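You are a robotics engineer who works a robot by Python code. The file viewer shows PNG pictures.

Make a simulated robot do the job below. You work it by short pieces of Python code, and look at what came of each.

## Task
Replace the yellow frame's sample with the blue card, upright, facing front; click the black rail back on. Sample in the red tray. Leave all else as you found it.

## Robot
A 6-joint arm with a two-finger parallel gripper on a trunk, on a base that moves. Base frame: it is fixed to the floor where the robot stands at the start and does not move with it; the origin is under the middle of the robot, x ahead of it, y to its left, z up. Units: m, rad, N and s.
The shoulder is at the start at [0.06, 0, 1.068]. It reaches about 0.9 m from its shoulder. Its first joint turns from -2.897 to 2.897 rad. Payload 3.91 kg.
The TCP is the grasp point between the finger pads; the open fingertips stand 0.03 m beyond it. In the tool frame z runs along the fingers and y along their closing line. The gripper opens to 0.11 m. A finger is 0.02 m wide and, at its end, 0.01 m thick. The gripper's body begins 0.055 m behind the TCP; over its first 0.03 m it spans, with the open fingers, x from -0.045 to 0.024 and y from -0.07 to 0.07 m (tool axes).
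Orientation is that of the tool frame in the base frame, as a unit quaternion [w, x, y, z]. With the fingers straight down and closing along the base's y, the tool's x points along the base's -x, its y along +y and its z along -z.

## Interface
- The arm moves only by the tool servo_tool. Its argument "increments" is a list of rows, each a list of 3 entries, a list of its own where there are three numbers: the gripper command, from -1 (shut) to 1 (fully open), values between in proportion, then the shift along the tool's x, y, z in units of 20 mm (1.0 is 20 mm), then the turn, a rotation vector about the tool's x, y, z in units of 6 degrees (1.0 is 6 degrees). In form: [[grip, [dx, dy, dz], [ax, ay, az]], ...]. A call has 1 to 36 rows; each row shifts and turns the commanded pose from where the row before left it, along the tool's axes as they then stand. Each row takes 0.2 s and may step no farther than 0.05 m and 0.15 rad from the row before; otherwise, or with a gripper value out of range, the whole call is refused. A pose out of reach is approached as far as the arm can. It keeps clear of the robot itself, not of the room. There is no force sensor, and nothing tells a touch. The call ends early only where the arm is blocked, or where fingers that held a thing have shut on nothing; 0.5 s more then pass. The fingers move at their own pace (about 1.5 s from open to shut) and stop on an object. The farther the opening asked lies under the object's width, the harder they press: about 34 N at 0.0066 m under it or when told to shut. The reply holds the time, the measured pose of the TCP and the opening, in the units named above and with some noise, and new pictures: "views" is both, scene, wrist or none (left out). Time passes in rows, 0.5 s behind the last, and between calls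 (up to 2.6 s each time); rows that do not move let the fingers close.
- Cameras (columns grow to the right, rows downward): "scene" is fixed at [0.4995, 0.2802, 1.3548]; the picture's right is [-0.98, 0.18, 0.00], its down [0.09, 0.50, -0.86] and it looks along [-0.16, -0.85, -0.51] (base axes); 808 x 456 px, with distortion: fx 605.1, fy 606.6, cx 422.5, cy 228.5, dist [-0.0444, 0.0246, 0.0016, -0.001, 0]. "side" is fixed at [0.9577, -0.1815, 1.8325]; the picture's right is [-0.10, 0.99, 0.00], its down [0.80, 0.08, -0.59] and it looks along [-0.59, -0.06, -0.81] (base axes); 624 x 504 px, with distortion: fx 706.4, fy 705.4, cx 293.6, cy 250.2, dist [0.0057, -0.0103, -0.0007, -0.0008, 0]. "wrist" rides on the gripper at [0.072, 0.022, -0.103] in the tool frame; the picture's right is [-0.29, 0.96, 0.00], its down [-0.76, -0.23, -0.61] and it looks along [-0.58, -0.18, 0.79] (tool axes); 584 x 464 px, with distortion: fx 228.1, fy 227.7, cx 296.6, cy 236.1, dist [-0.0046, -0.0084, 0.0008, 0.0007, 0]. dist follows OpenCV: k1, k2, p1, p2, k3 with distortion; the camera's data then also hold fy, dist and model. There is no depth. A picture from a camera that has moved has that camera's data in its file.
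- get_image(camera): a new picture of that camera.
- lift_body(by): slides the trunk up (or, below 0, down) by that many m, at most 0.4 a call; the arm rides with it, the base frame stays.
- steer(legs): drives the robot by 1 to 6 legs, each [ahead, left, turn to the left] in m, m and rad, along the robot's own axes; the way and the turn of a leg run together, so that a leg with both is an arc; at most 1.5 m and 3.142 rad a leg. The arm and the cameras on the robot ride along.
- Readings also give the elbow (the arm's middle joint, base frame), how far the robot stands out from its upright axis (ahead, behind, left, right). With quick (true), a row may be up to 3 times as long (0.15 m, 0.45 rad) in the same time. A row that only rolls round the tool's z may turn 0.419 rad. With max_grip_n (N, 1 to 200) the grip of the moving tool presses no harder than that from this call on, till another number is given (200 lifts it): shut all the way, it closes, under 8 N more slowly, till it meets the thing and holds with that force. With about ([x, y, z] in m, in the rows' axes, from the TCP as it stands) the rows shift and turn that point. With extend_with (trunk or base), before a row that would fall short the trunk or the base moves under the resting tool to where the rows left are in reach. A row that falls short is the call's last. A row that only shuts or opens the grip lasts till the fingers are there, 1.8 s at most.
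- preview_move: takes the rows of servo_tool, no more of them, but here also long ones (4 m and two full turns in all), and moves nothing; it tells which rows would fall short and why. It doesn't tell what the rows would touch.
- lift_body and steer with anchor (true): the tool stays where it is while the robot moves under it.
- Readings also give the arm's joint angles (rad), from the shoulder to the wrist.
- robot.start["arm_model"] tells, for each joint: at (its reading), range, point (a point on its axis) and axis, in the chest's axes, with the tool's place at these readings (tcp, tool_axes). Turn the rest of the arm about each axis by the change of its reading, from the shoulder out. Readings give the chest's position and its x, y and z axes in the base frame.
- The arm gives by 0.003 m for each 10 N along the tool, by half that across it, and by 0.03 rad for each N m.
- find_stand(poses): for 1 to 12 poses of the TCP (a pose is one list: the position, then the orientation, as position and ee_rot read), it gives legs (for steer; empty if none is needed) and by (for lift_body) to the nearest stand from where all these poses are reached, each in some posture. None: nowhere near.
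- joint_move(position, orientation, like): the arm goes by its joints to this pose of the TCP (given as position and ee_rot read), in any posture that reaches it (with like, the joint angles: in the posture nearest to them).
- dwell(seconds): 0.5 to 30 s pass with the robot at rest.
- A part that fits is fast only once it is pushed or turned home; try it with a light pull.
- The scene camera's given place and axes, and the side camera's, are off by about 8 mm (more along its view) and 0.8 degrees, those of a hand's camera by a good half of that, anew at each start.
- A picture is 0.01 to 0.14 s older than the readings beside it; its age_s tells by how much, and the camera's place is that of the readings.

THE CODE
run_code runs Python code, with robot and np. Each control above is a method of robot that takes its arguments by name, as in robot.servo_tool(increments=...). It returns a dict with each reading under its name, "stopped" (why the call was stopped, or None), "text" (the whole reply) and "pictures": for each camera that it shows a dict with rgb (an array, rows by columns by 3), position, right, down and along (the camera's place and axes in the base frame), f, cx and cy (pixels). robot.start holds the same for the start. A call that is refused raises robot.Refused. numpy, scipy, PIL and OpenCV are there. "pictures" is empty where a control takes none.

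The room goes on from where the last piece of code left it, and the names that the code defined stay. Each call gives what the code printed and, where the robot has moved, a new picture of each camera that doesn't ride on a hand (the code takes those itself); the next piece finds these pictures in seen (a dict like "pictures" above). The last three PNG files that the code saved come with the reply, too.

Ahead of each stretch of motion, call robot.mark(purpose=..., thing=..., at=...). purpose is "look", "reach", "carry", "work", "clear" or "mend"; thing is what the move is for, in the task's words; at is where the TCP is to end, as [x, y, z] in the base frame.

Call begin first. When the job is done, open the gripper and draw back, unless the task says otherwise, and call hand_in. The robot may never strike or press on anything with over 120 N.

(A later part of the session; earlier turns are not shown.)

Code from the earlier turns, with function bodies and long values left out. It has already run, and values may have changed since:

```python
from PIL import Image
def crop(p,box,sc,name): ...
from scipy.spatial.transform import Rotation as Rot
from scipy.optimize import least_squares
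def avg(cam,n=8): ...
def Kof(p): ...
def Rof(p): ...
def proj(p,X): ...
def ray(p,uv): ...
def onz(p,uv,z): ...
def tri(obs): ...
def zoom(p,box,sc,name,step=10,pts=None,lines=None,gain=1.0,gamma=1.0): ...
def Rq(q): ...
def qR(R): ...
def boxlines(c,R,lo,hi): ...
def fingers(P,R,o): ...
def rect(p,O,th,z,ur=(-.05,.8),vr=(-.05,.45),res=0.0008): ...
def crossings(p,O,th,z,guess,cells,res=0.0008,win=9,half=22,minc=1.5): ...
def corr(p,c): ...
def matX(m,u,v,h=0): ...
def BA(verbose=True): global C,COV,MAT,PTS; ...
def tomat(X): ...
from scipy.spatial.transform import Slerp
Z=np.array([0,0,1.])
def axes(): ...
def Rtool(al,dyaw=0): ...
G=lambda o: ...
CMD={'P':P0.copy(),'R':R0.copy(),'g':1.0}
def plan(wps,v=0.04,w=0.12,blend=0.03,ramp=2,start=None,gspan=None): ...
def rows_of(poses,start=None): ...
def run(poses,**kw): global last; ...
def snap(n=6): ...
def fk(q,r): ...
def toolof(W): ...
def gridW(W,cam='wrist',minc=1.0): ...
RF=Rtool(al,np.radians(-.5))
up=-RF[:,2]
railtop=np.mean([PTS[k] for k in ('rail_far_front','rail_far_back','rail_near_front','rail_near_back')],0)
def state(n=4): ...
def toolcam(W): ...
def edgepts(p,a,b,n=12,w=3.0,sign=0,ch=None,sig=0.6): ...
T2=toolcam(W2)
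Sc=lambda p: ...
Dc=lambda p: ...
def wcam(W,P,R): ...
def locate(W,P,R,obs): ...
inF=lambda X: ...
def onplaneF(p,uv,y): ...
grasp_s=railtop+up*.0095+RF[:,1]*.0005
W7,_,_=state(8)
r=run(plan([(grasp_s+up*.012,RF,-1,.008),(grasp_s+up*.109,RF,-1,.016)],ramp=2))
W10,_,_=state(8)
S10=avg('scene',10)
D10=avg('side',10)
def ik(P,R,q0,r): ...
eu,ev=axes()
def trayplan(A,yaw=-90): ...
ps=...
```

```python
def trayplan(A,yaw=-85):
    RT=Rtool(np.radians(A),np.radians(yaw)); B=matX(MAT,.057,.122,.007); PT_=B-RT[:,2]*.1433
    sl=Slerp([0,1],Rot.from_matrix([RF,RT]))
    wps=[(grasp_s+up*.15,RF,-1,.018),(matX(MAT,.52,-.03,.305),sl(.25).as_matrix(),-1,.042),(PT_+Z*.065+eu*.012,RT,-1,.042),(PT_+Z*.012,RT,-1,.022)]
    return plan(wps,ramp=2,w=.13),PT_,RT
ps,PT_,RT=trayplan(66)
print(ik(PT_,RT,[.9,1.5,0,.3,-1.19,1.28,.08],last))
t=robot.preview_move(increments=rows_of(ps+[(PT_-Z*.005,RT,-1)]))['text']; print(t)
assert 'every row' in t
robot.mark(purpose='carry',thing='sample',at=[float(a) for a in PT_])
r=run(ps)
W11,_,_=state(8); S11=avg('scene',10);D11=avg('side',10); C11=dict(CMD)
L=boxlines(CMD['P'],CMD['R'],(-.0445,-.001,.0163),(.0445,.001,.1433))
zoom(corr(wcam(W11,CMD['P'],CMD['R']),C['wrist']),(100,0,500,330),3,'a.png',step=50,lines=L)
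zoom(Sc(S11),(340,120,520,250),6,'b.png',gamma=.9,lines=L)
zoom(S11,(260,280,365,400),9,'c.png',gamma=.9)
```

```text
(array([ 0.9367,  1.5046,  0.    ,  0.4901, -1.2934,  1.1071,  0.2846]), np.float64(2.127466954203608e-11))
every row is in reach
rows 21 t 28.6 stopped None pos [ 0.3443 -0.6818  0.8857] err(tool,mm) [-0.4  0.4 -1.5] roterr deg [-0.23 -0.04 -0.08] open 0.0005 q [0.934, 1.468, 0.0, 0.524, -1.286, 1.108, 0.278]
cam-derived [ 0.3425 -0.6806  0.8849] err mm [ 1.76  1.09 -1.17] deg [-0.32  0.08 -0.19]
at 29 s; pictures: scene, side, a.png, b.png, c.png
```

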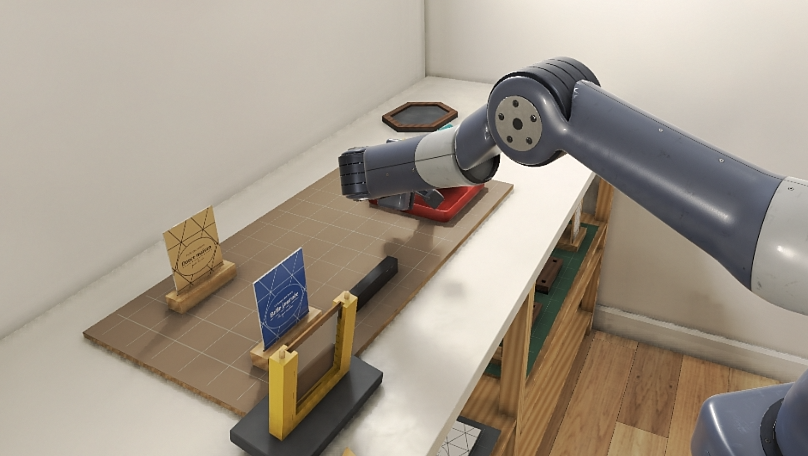

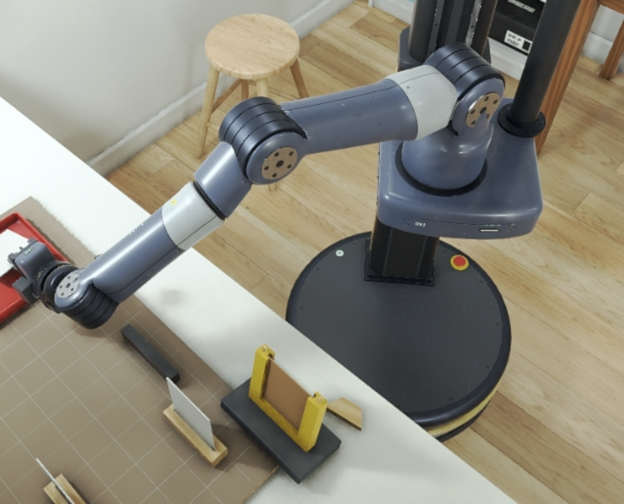

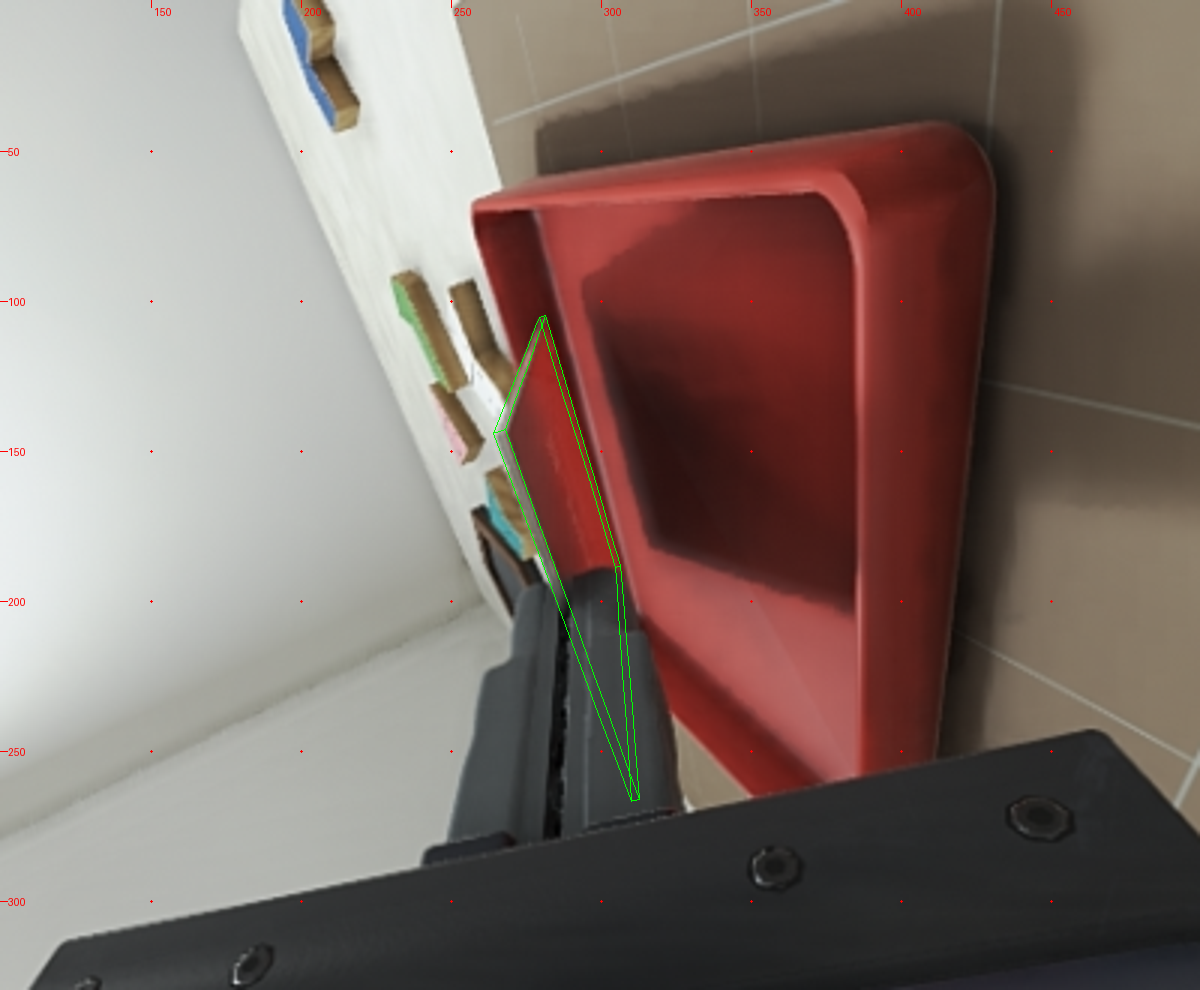

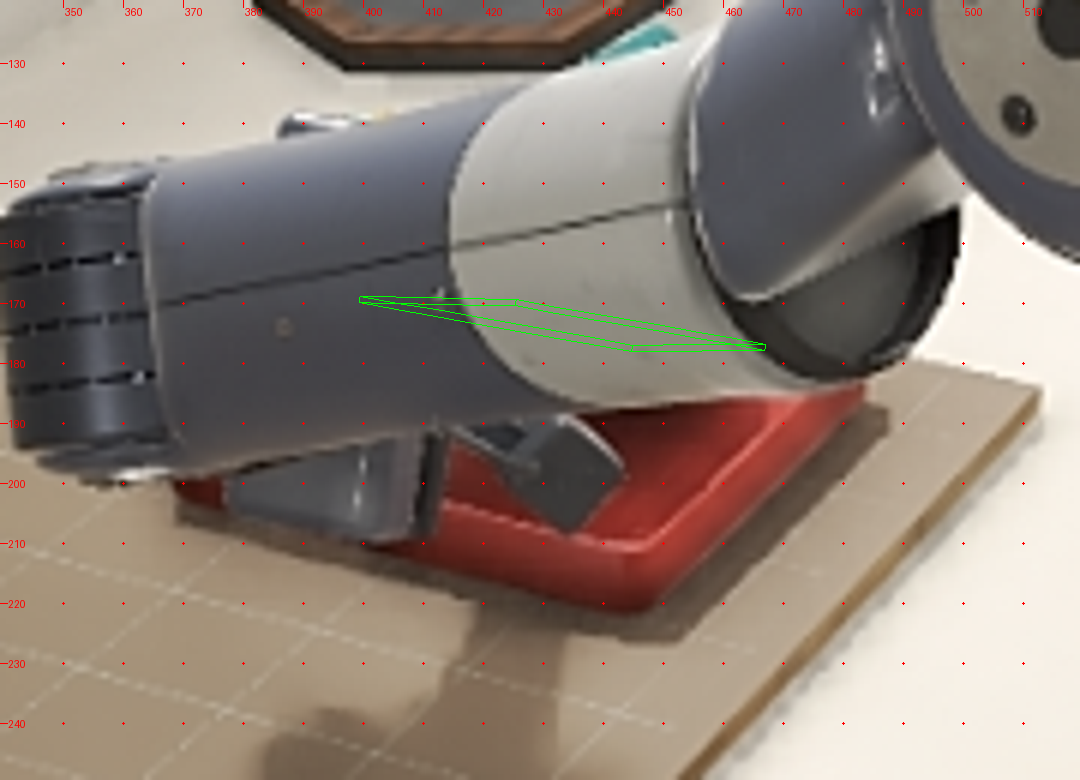

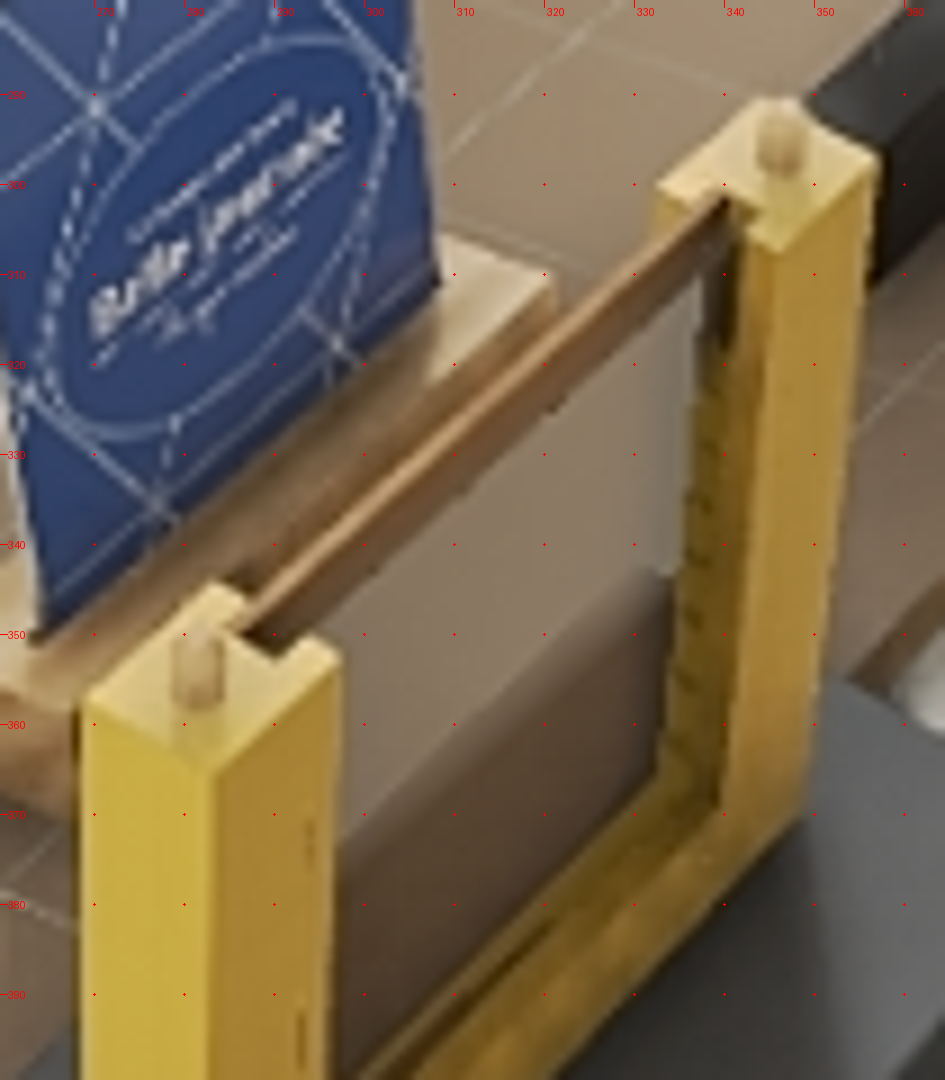

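```python
Pl=PT_-Z*.001
ps=plan([(Pl,RT,-1)],v=.006,ramp=1)+[(Pl,RT,G(.036))]
r=run(ps)
W12,_,_=state(3)
robot.mark(purpose='clear',thing='sample',at=[float(a) for a in Pl-RT[:,2]*.04])
r=run(plan([(Pl-RT[:,2]*.04,RT,G(.036))],v=.012,ramp=1))
W13,_,_=state(3)
zoom(W12,(150,0,500,300),2,'a.png',step=0); zoom(W13,(150,0,500,300),2,'b.png',step=0)
```

```text
rows 5 t 30.3 stopped None pos [ 0.3448 -0.6808  0.8709] err(tool,mm) [-0.3  2.4 -1.8] roterr deg [-0.07  0.11 -0.  ] open 0.0359 q [0.934, 1.497, 0.0, 0.506, -1.297, 1.107, 0.295]
cam-derived [ 0.3444 -0.6814  0.8714] err mm [-0.28  1.72 -1.32] deg [-0.07  0.06 -0.07]
rows 5 t 31.8 stopped None pos [ 0.3641 -0.6525  0.8873] err(tool,mm) [-0.5  1.4  0.3] roterr deg [-0.1   0.01  0.06] open 0.0359 q [0.88, 1.426, 0.0, 0.609, -1.293, 1.145, 0.342]
cam-derived [ 0.365  -0.6525  0.8876] err mm [-1.23  1.31 -0.36] deg [-0.04  0.06  0.01]
at 32 s; pictures: scene, side, a.png, b.png
```

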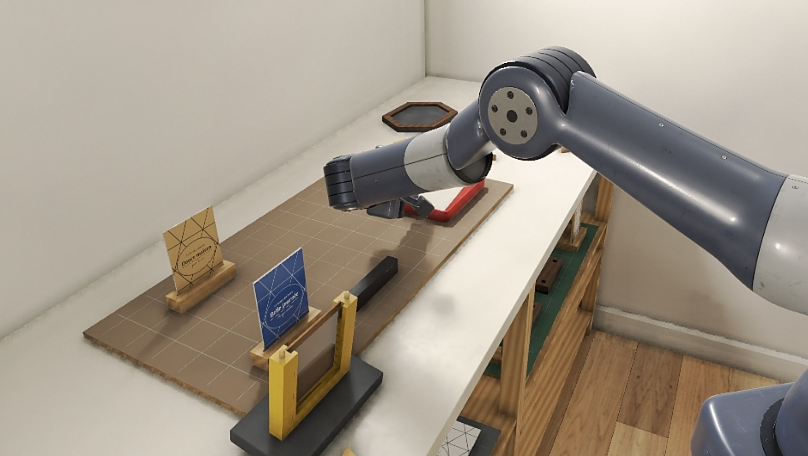

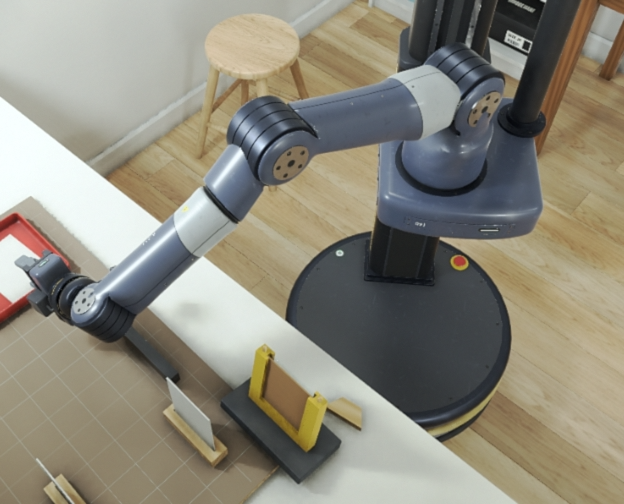

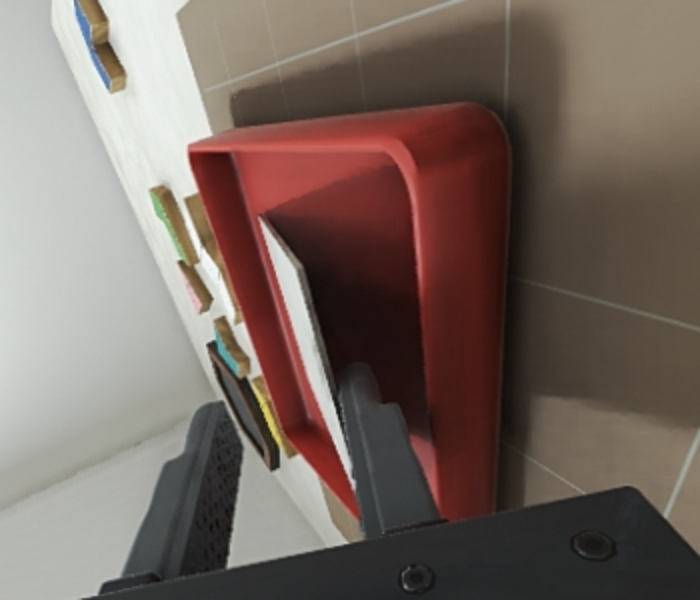

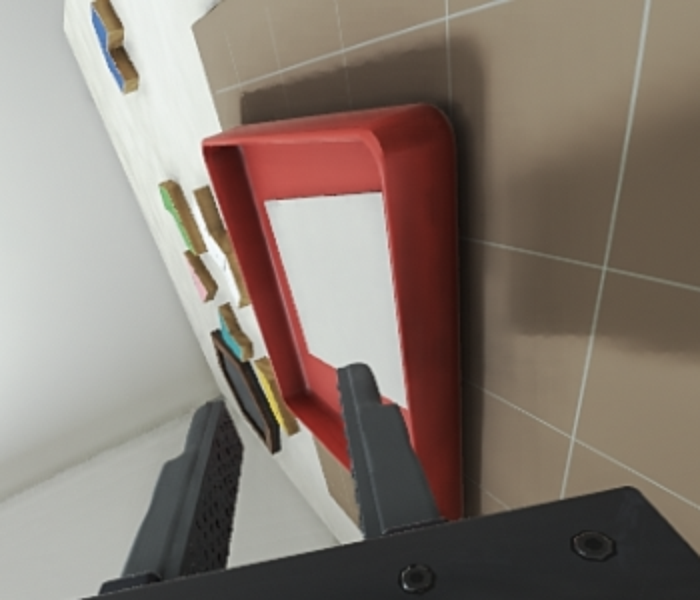

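```python
RB=Rtool(np.radians(1.3),np.radians(-.1)); upB=-RB[:,2]
cardtop=(PTS['card_far']+PTS['card_near'])/2; grasp_b=cardtop+upB*.0163
sl=Slerp([0,1],Rot.from_matrix([RT,RB]))
ps=plan([(matX(MAT,.30,.115,.14),sl(.25).as_matrix(),G(.033),.035),(matX(MAT,.555,.087,.212),RB,G(.022),.042),(grasp_b+upB*.026,RB,G(.022),.022)],ramp=2,w=.13)
q=last['joint angles']
for p in ps:
    q,e=ik(p[0],p[1],q,last); print(tomat(p[0]+p[1][:,2]*.03).round(3),tomat(p[0]+p[1]@[0,0,-.205]).round(3),q.round(2))
t=robot.preview_move(increments=rows_of(ps+[(grasp_b,RB,G(.02))]))['text']; print(t); assert 'every row' in t
robot.mark(purpose='reach',thing='blue card',at=[float(a) for a in grasp_b])
r=run(ps)
W14,_,_=state(8); S14=avg('scene',8);D14=avg('side',8); C14=dict(CMD)
L=boxlines(cardtop,RB,(-.0445,-.001,0),(.0445,.001,.104))
zoom(W14,(235,60,345,260),6,'a.png',gamma=.9)
zoom(Sc(S14),(230,190,380,380),5,'b.png',gamma=.9,lines=L+fingers(CMD['P'],CMD['R'],r['opening']))
```

```text
[0.202 0.111 0.072] [0.414 0.089 0.171] [ 0.88  1.4   0.    0.64 -1.29  1.13  0.32]
[0.218 0.113 0.083] [0.424 0.082 0.192] [ 0.86  1.34  0.    0.71 -1.25  1.08  0.26]
[0.241 0.117 0.097] [0.436 0.075 0.22 ] [ 0.85  1.26  0.    0.79 -1.19  1.03  0.14]
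[0.263 0.12  0.112] [0.447 0.069 0.248] [ 0.83  1.19  0.    0.84 -1.11  0.98  0.01]
[0.286 0.121 0.122] [0.458 0.063 0.272] [ 0.81  1.13  0.    0.89 -1.01  0.95 -0.14]
[0.311 0.12  0.128] [0.468 0.056 0.291] [ 0.8   1.08  0.    0.92 -0.91  0.92 -0.28]
[0.337 0.117 0.133] [0.478 0.051 0.309] [ 0.78  1.03  0.    0.95 -0.81  0.91 -0.43]
[0.362 0.115 0.138] [0.487 0.048 0.325] [ 0.77  1.    0.    0.96 -0.69  0.91 -0.59]
[0.387 0.112 0.143] [0.496 0.047 0.341] [ 0.75  0.97  0.    0.96 -0.58  0.94 -0.75]
[0.413 0.109 0.149] [0.504 0.048 0.356] [ 0.74  0.95  0.    0.95 -0.46  0.98 -0.91]
[0.438 0.106 0.154] [0.512 0.05  0.37 ] [ 0.73  0.94  0.    0.93 -0.36  1.03 -1.05]
[0.464 0.102 0.16 ] [0.52  0.054 0.383] [ 0.71  0.94  0.    0.89 -0.27  1.1  -1.18]
[0.489 0.099 0.166] [0.529 0.06  0.394] [ 0.7   0.95  0.    0.85 -0.18  1.18 -1.3 ]
[0.514 0.095 0.172] [0.538 0.068 0.404] [ 0.68  0.96  0.    0.79 -0.11  1.28 -1.4 ]
[0.539 0.091 0.177] [0.548 0.076 0.411] [ 0.67  0.98  0.    0.73 -0.04  1.37 -1.49]
[0.557 0.088 0.172] [0.559 0.081 0.407] [ 0.65  1.    0.    0.7  -0.01  1.41 -1.53]
[0.569 0.087 0.157] [0.569 0.081 0.392] [ 0.63  1.02  0.    0.72 -0.    1.38 -1.52]
[0.577 0.086 0.144] [0.577 0.081 0.379] [ 0.62  1.03  0.    0.73 -0.    1.35 -1.51]
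[0.58  0.086 0.139] [0.58  0.081 0.374] [ 0.62  1.04  0.    0.74 -0.    1.34 -1.5 ]
every row is in reach
rows 19 t 36.6 stopped None pos [ 0.5731 -0.3613  0.9777] err(tool,mm) [-2.4 -1.3 -0.7] roterr deg [ 0.29 -0.14 -0.22] open 0.0211 q [0.616, 1.031, 0.0, 0.742, 0.002, 1.342, -1.506]
cam-derived [ 0.5706 -0.362   0.978 ] err mm [-0.29  0.17 -1.02] deg [ 0.17 -0.15 -0.07]
at 37 s; pictures: scene, side, a.png, b.png
```

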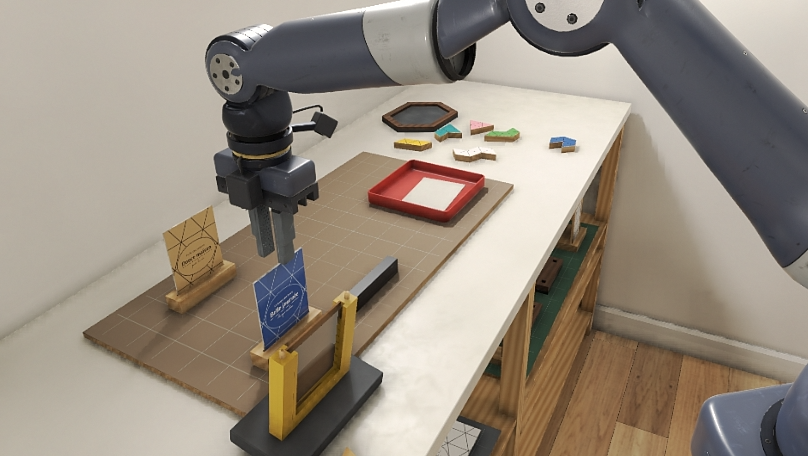

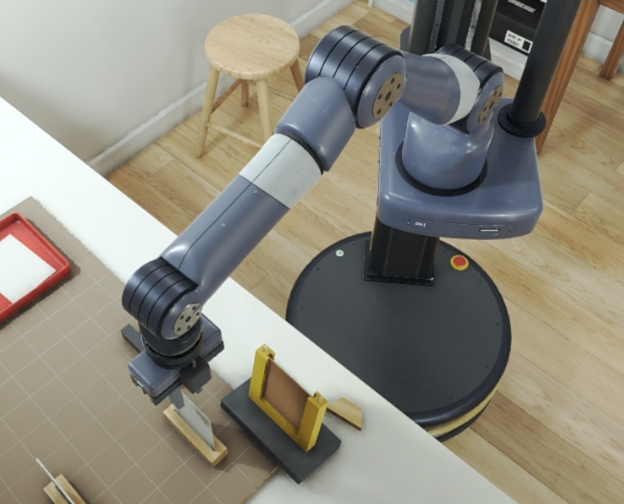

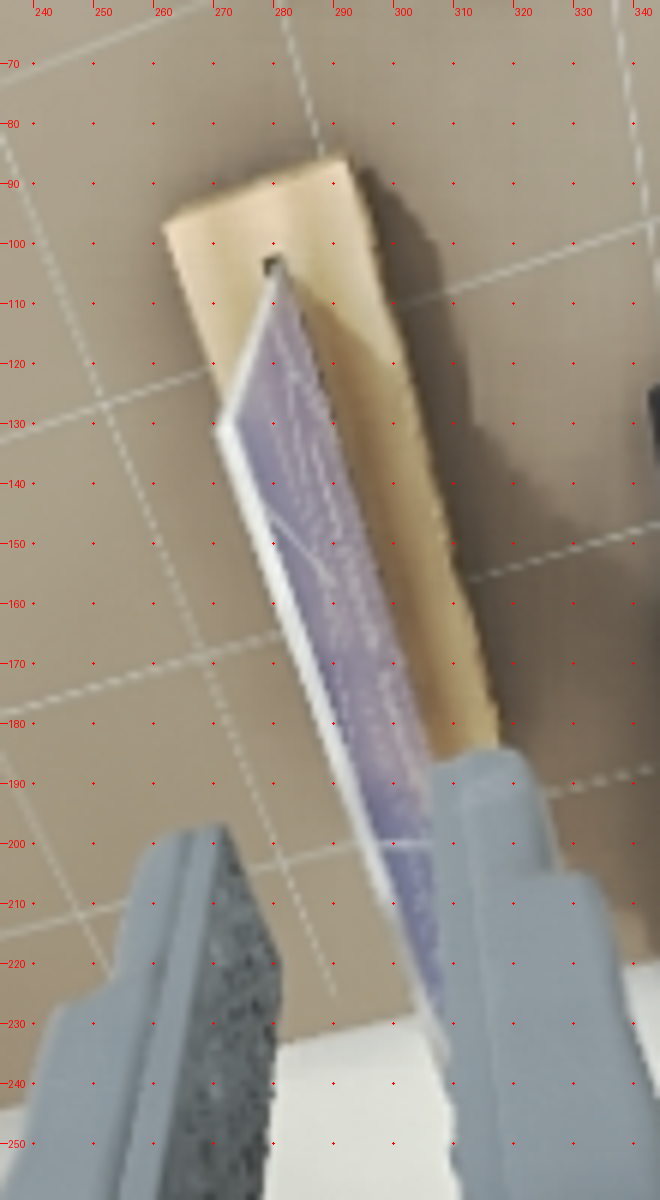

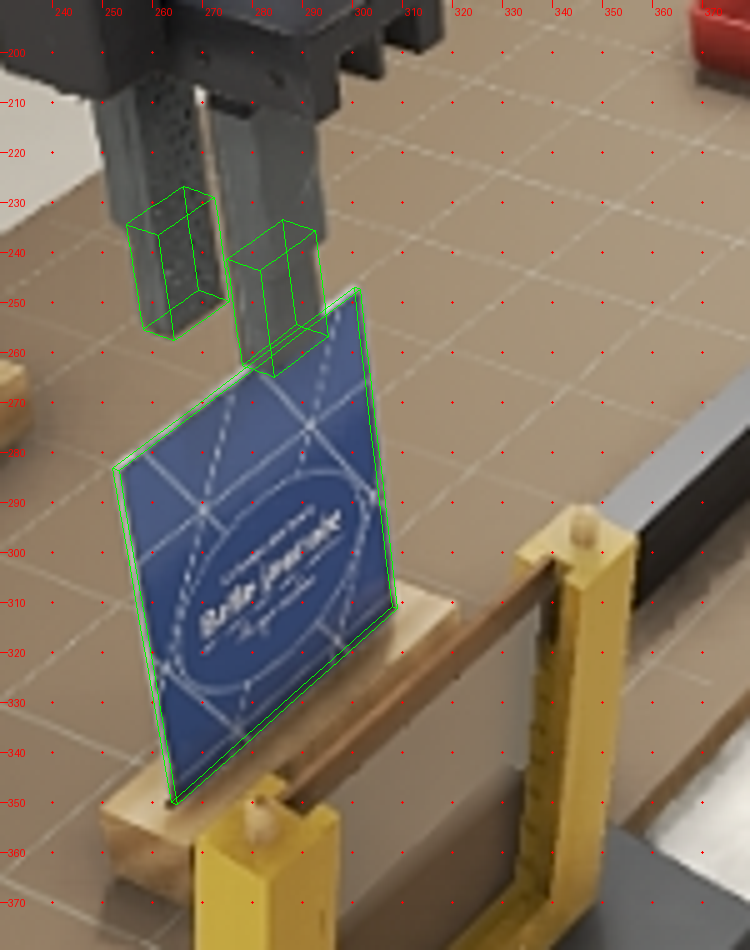

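```python
for k,uv in {'far':(271.8,130.3),'mid':(282,160),'mid2':(295.5,200)}.items(): print(k,onz(T2,uv,.0423)*1000)
print(onz(T2,(281,103.7),.146)*1000)
grasp_b=grasp_b+RB[:,1]*.0003
r=run(plan([(grasp_b,RB,G(.018))],v=.012,ramp=1)+[(grasp_b,RB,-1)])
W15,_,_=state(6)
assert r['opening']<.004
robot.mark(purpose='carry',thing='blue card',at=[float(a) for a in grasp_s])
r=run(plan([(grasp_b+Z*.036,RB,-1)],v=.009,ramp=1))
W16,_,_=state(8); S16=avg('scene',10);D16=avg('side',10); C16=dict(CMD)
L=boxlines(CMD['P'],CMD['R'],(-.0445,-.001,.0163),(.0445,.001,.1433))
zoom(W16,(250,50,340,210),7,'a.png',gamma=.9)
zoom(Sc(S16),(235,200,345,370),6,'b.png',gamma=.9,lines=L)
zoom(Dc(D16),(145,350,245,475),8,'c.png',gamma=.9,lines=L)
```

```text
far [44.5433  0.6887 42.3   ]
mid [26.2908  0.7062 42.3   ]
mid2 [-3.3137  0.5754 42.3   ]
[ 45.0429   0.6229 146.    ]
rows 5 t 38.6 stopped None pos [ 0.5732 -0.3627  0.9525] err(tool,mm) [-1.4 -2.  -1.5] roterr deg [-0.17  0.03 -0.07] open 0.0006 q [0.616, 1.066, 0.0, 0.752, 0.002, 1.3, -1.506]
cam-derived [ 0.5726 -0.3636  0.9527] err mm [-0.36 -2.04 -1.66] deg [-0.07 -0.07 -0.2 ]
rows 5 t 39.9 stopped None pos [ 0.5719 -0.362   0.9882] err(tool,mm) [-1.1 -0.5 -1.2] roterr deg [-0.02 -0.03 -0.07] open 0.0006 q [0.616, 1.026, 0.0, 0.717, 0.002, 1.377, -1.506]
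cam-derived [ 0.5712 -0.3642  0.989 ] err mm [ 1.02 -1.38 -1.96] deg [-0.06 -0.13 -0.17]
at 40 s; pictures: scene, side, a.png, b.png, c.png
```

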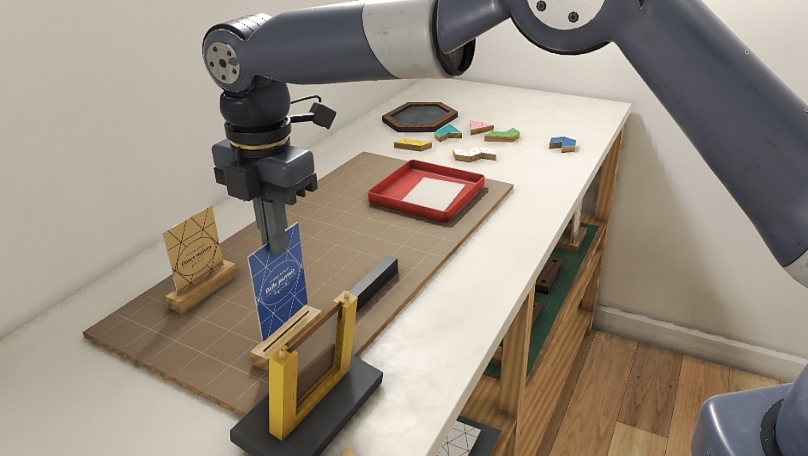

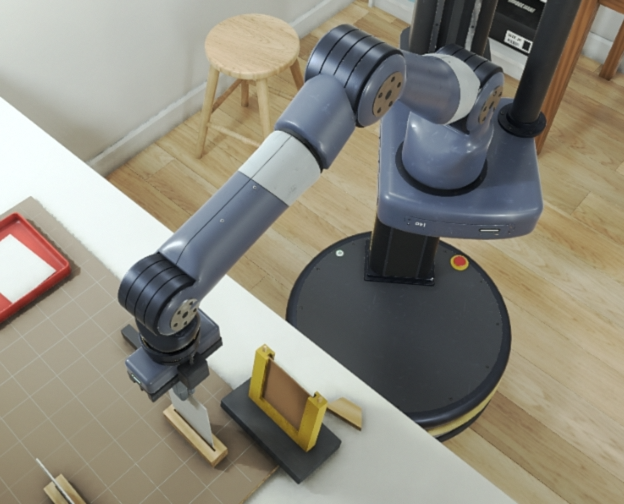

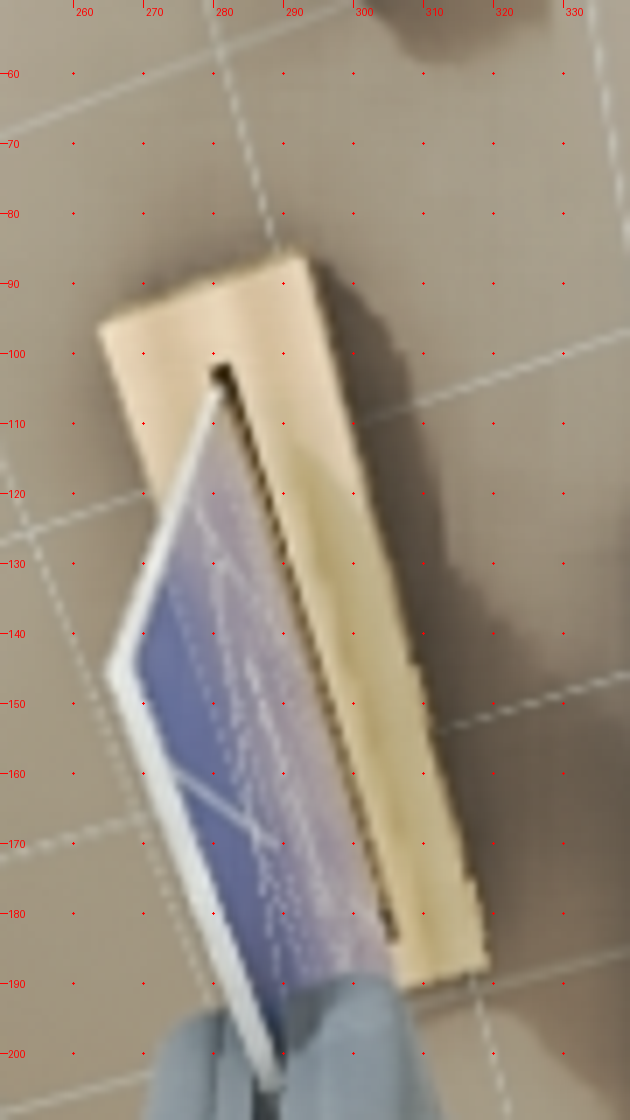

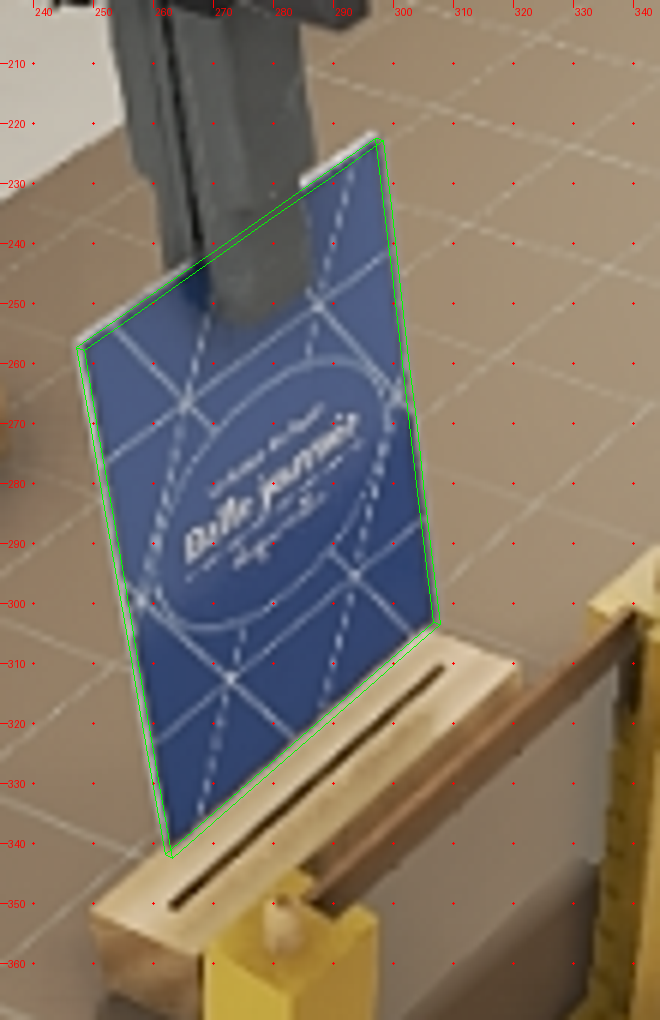

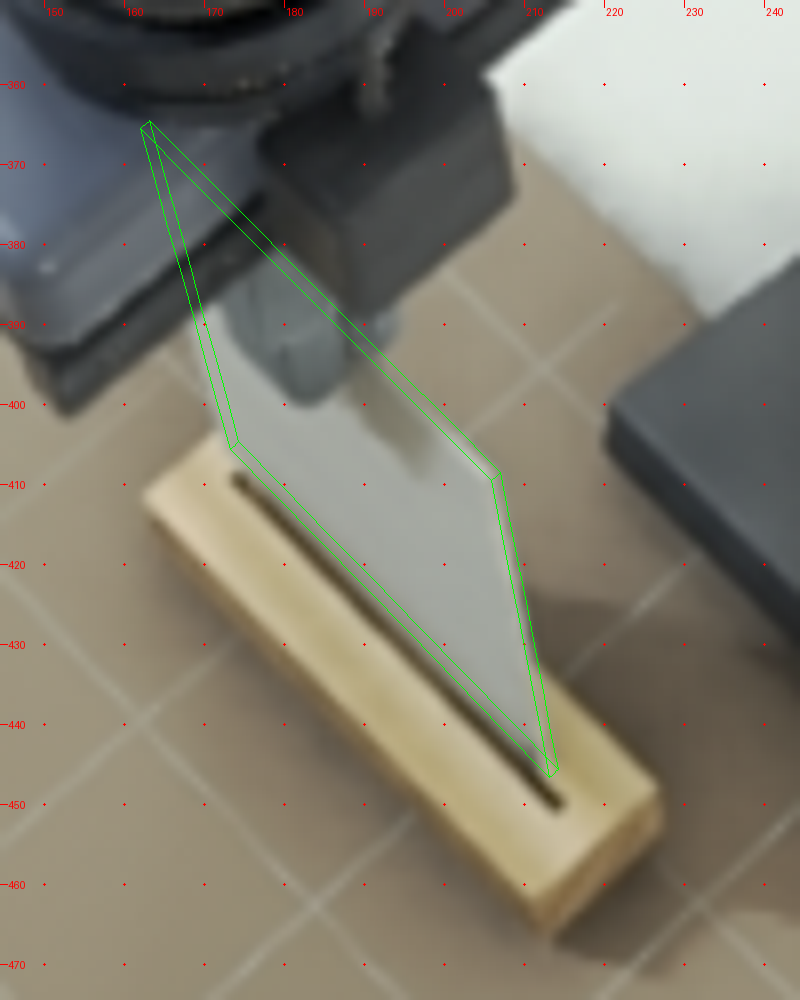

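```python
ps=plan([(matX(MAT,.615,.03,.285),Rtool(np.radians(6.5)),-1,.035),(grasp_s+up*.145,RF,-1,.03),(grasp_s+up*.117,RF,-1,.012)],ramp=2)
for p in ps: print(inF(p[0]+p[1][:,2]*.1433).round(1))
r=run(ps)
W17,_,_=state(10); S17=avg('scene',10);D17=avg('side',10); C17=dict(CMD)
def pair(A,B,box,sc,name,**kw):
    zoom(A,box,sc,'t1.jpg',**kw);zoom(B,box,sc,'t2.jpg',**kw);a=Image.open('t1.jpg');b=Image.open('t2.jpg');c=Image.new('RGB',(a.width*2+6,a.height));c.paste(a,(0,0));c.paste(b,(a.width+6,0));c.save(name)
def pair(A,B,box,sc,name,**kw):
    zoom(A,box,sc,'t1.bmp',**kw);zoom(B,box,sc,'t2.bmp',**kw);a=Image.open('t1.bmp');b=Image.open('t2.bmp');c=Image.new('RGB',(a.width*2+6,a.height));c.paste(a,(0,0));c.paste(b,(a.width+6,0));c.save(name)
pair(W10,W17,(258,72,302,132),15,'a.png',step=5)
pair(S10,S17,(262,280,362,375),7,'b.png')
pair(D10,D17,(250,335,335,415),8,'c.png')
```

```text
[  74.8 -100.5  138.7]
[ 67.8 -96.1 116.4]
[ 58.5 -90.   86.1]
[ 49.  -83.7  56.2]
[ 39.  -71.9  33.1]
[ 28.2 -53.1  18.7]
[ 17.2 -32.2   7.1]
[  6.8 -12.4  -3.3]
[ 1.  -1.4 -4.1]
[0.  0.5 5.3]
[ 0.   0.5 13.8]
[-0.   0.5 16.8]
rows 12 t 42.8 stopped None pos [ 0.5057 -0.2077  1.0959] err(tool,mm) [-0.7 -0.  -3. ] roterr deg [-0.13 -0.1  -0.04] open 0.0006 q [0.415, 0.464, 0.0, 1.349, -0.052, 1.15, -1.281]
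cam-derived [ 0.5061 -0.2075  1.0935] err mm [-1.15  0.25 -0.62] deg [-0.1  -0.17 -0.16]
at 43 s; pictures: scene, side, a.png, b.png, c.png
```

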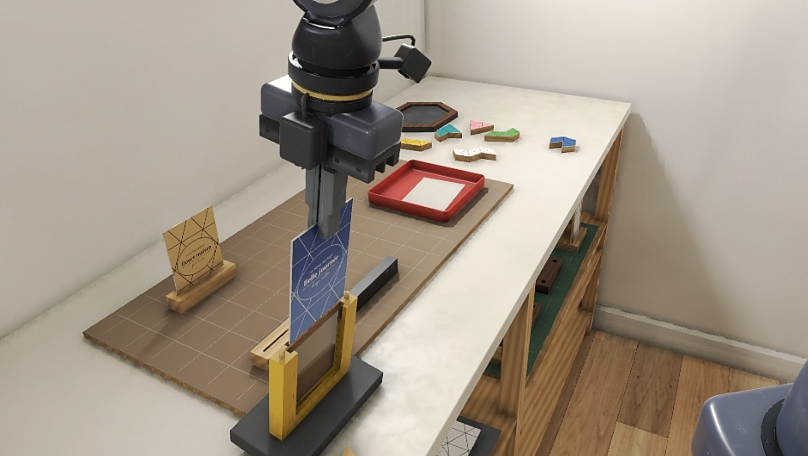

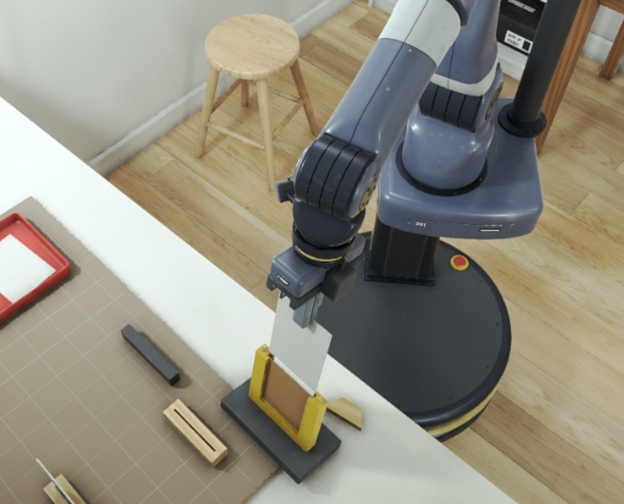

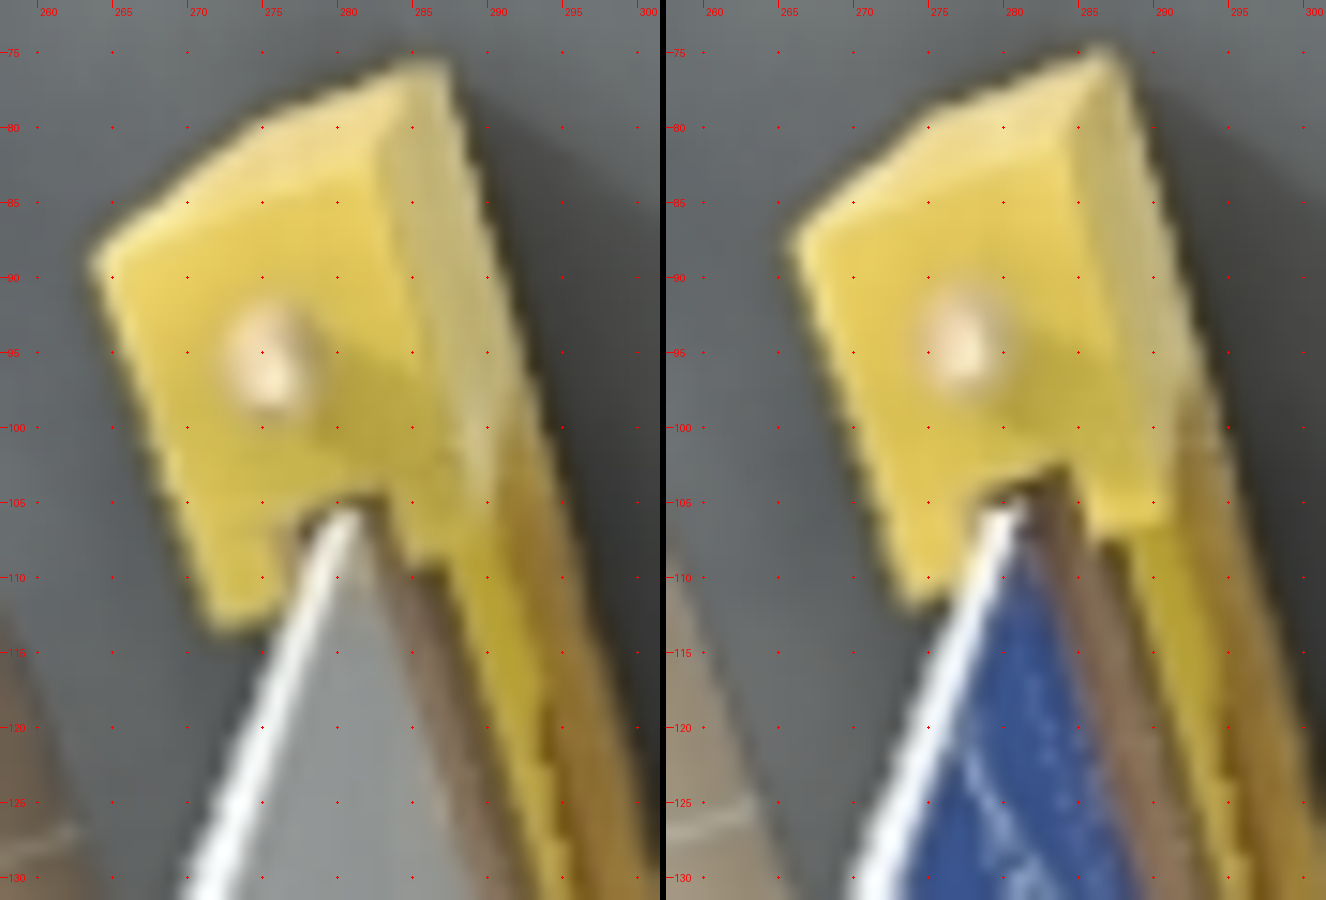

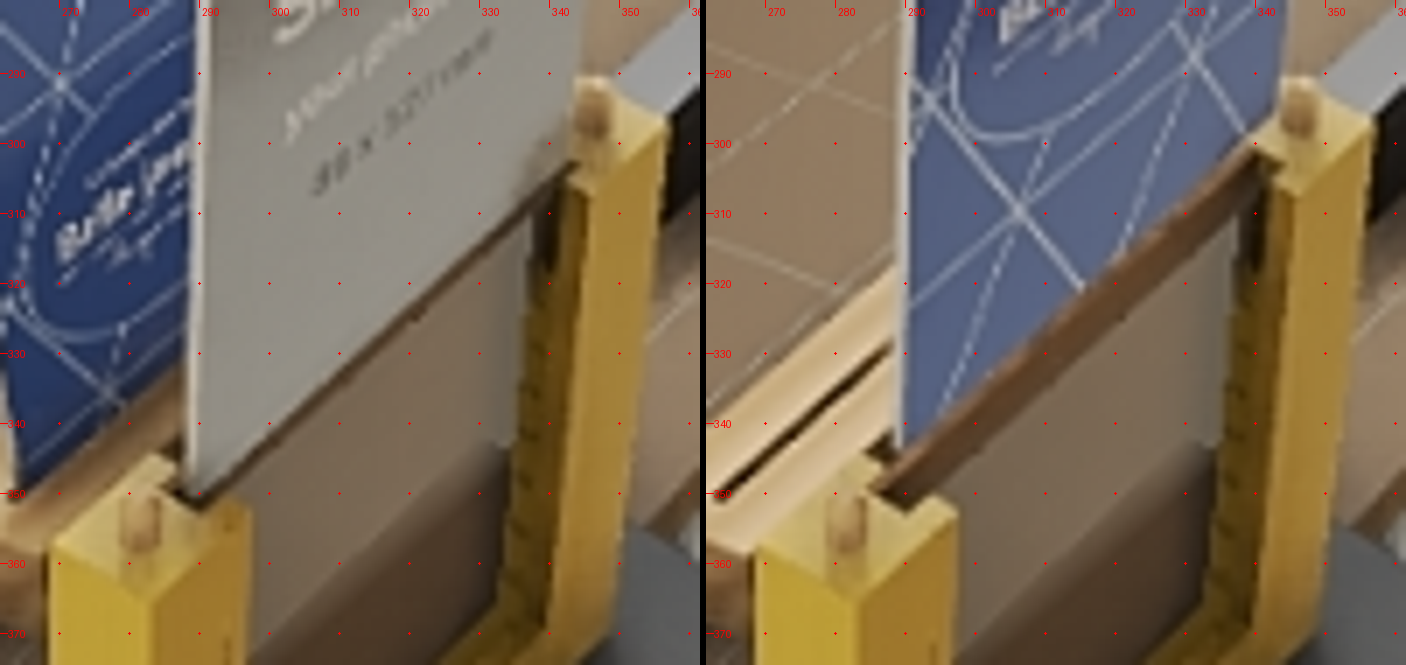

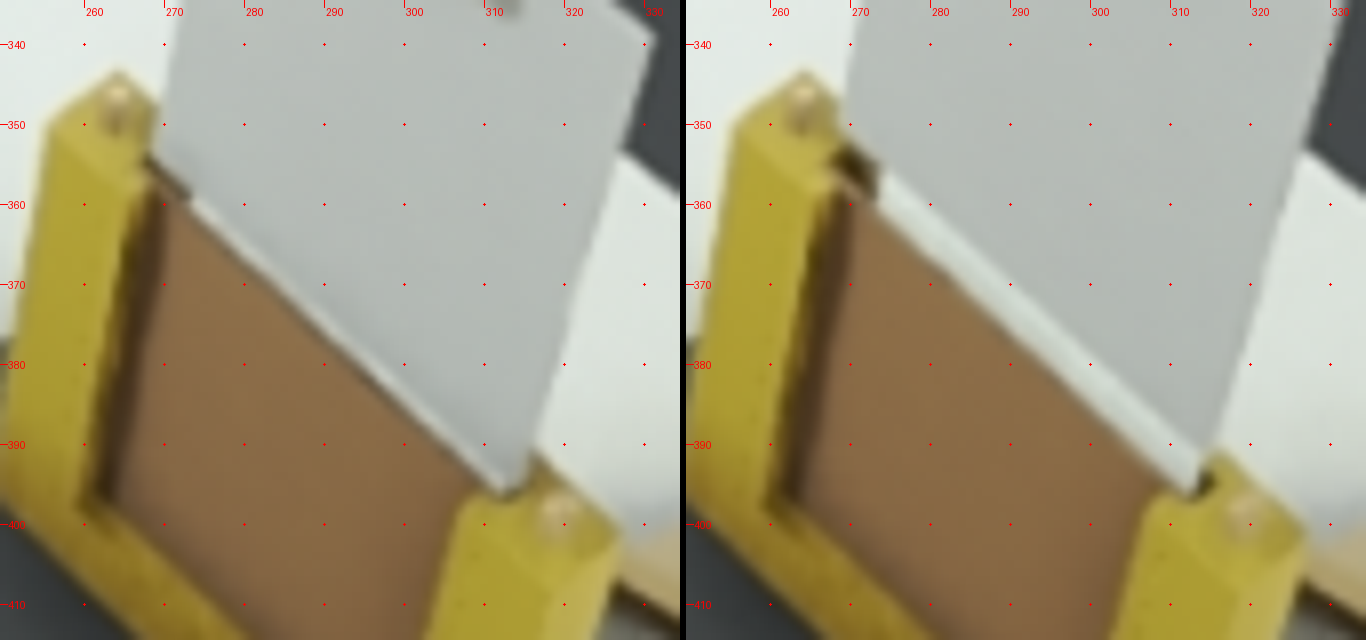

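```python
YEL=[1,1,-2]
def tz(e,z): return np.array([onz(T2,uv,z)[:2]*1000 for uv in e])
def ty(e,y):
    out=[]
    for uv in e:
        d=ray(T2,uv); out.append((T2['position']+d*(y-T2['position'][1])/d[1])*1000)
    return np.array(out)
def tseg(a,b): return proj(T2,[np.array(a)/1000,np.array(b)/1000])
def postmeas(W,z,x0=0,y0=0):
    zz=z*1000; o={}
    def m(a,b,ax,sign,n=3,w=1.8,ch=YEL):
        A,B=tseg((a[0]+x0,a[1]+y0,zz),(b[0]+x0,b[1]+y0,zz)); return tz(edgepts(W,A,B,n=n,w=w,sign=sign,ch=ch),z)[:,ax].round(2)
    print(' far post back edge y',m((59,-8.7),(42,-8.7),1,1,ch=[1,1,0]))
    print(' groove end x',m((45,0.5),(45,3),0,1,n=2,ch=[1,1,0]))
    print(' groove front y',m((44,3.7),(41,3.7),1,1,n=2,ch=[1,1,0]))
    print(' back lip end x',m((39.7,-8),(39.7,-5.5),0,1,n=2,ch=[1,1,0]))
    print(' near post front edge y',m((-45,8.7),(-59,8.7),1,-1,n=3))
    print(' near post end x',m((-61.3,4),(-61.3,7.5),0,1,n=2))
    print(' near lip end x',m((-39.7,5),(-39.7,7.5),0,-1,n=2,ch=[1,1,0]))
print('W7');postmeas(W7,.0595,0,-.4)
print('W10');postmeas(W10,.1425,0,-.4)
print('W17');postmeas(W17,.1505,0,1)
def ridge(p,a,b,n,w=3):
    a=np.array(a,float);b=np.array(b,float); e1=edgepts(p,a,b,n,w,sign=1);e2=edgepts(p,a,b,n,w,sign=-1);return e1,e2
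for W in (W10,W16,W17):
    e1,e2=ridge(W,(279,108),(268,140),6,w=2.8); print(e1[:,0].round(2),e2[:,0].round(2))
    e=edgepts(W,(283.5,112),(302,175),6,w=1.5,sign=1,ch=[1,0,-1]); print('bottom edge y',tz(e,.1433).T.round(2))
for S,D,dz in ((S10,D10,0),(S17,D17,8)):
    e=edgepts(S,(289.5,300),(288,338),4,w=2,sign=1); print('scene near-back edge, y at x=-44.5',[ (lambda d,o:(o+d*(-.0445-o[0])/d[0])*1000)(RF.T@ray(Sc(S),uv),RF.T@(Sc(S)['position']-railtop))[1:].round(2) for uv in e])
    e=edgepts(S,(291.5,300),(289.8,338),4,w=1.5,sign=-1); print('scene near-front edge, y at x=-44.5',[ (lambda d,o:(o+d*(-.0445-o[0])/d[0])*1000)(RF.T@ray(Sc(S),uv),RF.T@(Sc(S)['position']-railtop))[1:].round(2) for uv in e])
    e=edgepts(D,(275.3,317),(270.3,343),3,w=2,sign=-1); print('side far edge',[onplaneF(Dc(D),uv,-.001)[[0,2]].round(2) for uv in e])
    e=edgepts(D,(325.7,357),(317.3,386),3,w=2,sign=1); print('side near edge',[onplaneF(Dc(D),uv,.001)[[0,2]].round(2) for uv in e])
pair(W10,W17,(285,150,325,210),15,'a.png',step=5)
```

```text
W7
 far post back edge y [-9.16 -9.16 -9.17]
 groove end x [45.18 44.71]
 groove front y [3.62 3.63]
 back lip end x [39.82 39.82]
 near post front edge y [7.43 6.98 9.1 ]
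 near post end x [-60.83 -60.13]
 near lip end x [-41.58 -38.15]
W10
 far post back edge y [-10.11 -10.22 -10.14]
 groove end x [45.   44.59]
 groove front y [2.83 2.74]
 back lip end x [40.04 40.29]
 near post front edge y [8.18 8.07 7.71]
 near post end x [-61.03 -60.89]
 near lip end x [-40.44 -40.19]
W17
 far post back edge y [-9.02 -8.95 -9.06]
 groove end x [44.75 44.92]
 groove front y [3.65 3.74]
 back lip end x [40.4  38.12]
 near post front edge y [8.76 8.63 8.38]
 near post end x [-60.48 -60.34]
 near lip end x [-39.7  -39.83]
[277.61 275.49 273.57 271.54 269.62 267.69] [279.6  277.76 275.93 274.1  272.36 270.52]
bottom edge y [[ 33.34  23.52  13.19   2.31  -9.18 -21.3 ]
 [  0.56   0.48   0.61   0.54   0.67   2.14]]
[277.23 275.4  273.19 271.45 269.62 267.69] [279.31 277.48 275.65 273.91 272.17 270.43]
bottom edge y [[ 33.34  23.52  13.19   2.31  -9.17 -21.31]
 [  0.36   0.48   0.41   0.54   0.56   0.49]]
[277.33 275.3  273.38 271.45 269.52 267.59] [279.41 277.67 275.84 274.1  272.26 270.52]
bottom edge y [[ 33.33  23.51  13.18   2.3   -9.18 -21.31]
 [  0.65   0.68   0.81   0.74   0.78   0.71]]
scene near-back edge, y at x=-44.5 [array([  0.2 , -36.99]), array([  0.16, -24.81]), array([  0.11, -12.31]), array([0.06, 0.52])]
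scene near-front edge, y at x=-44.5 [array([  2.36, -38.31]), array([  2.52, -26.27]), array([  2.68, -13.93]), array([ 2.48, -1.04])]
side far edge [array([ 43.27, -52.17]), array([ 43.36, -33.09]), array([ 43.11, -13.71])]
side near edge [array([-44.91, -55.58]), array([-44.62, -33.5 ]), array([-45.06, -11.17])]
scene near-back edge, y at x=-44.5 [array([ -0.03, -36.86]), array([ -0.2 , -24.61]), array([ -2.04, -11.05]), array([-0.67,  0.96])]
scene near-front edge, y at x=-44.5 [array([  2.25, -38.24]), array([  2.29, -26.14]), array([  2.33, -13.72]), array([ 2.01, -0.76])]
side far edge [array([ 44.6 , -51.16]), array([ 44.54, -32.17]), array([ 44.48, -12.61])]
side near edge [array([-44.05, -54.97]), array([-44.18, -33.18]), array([-44.16, -10.5 ])]
at 43 s; pictures: a.png
```

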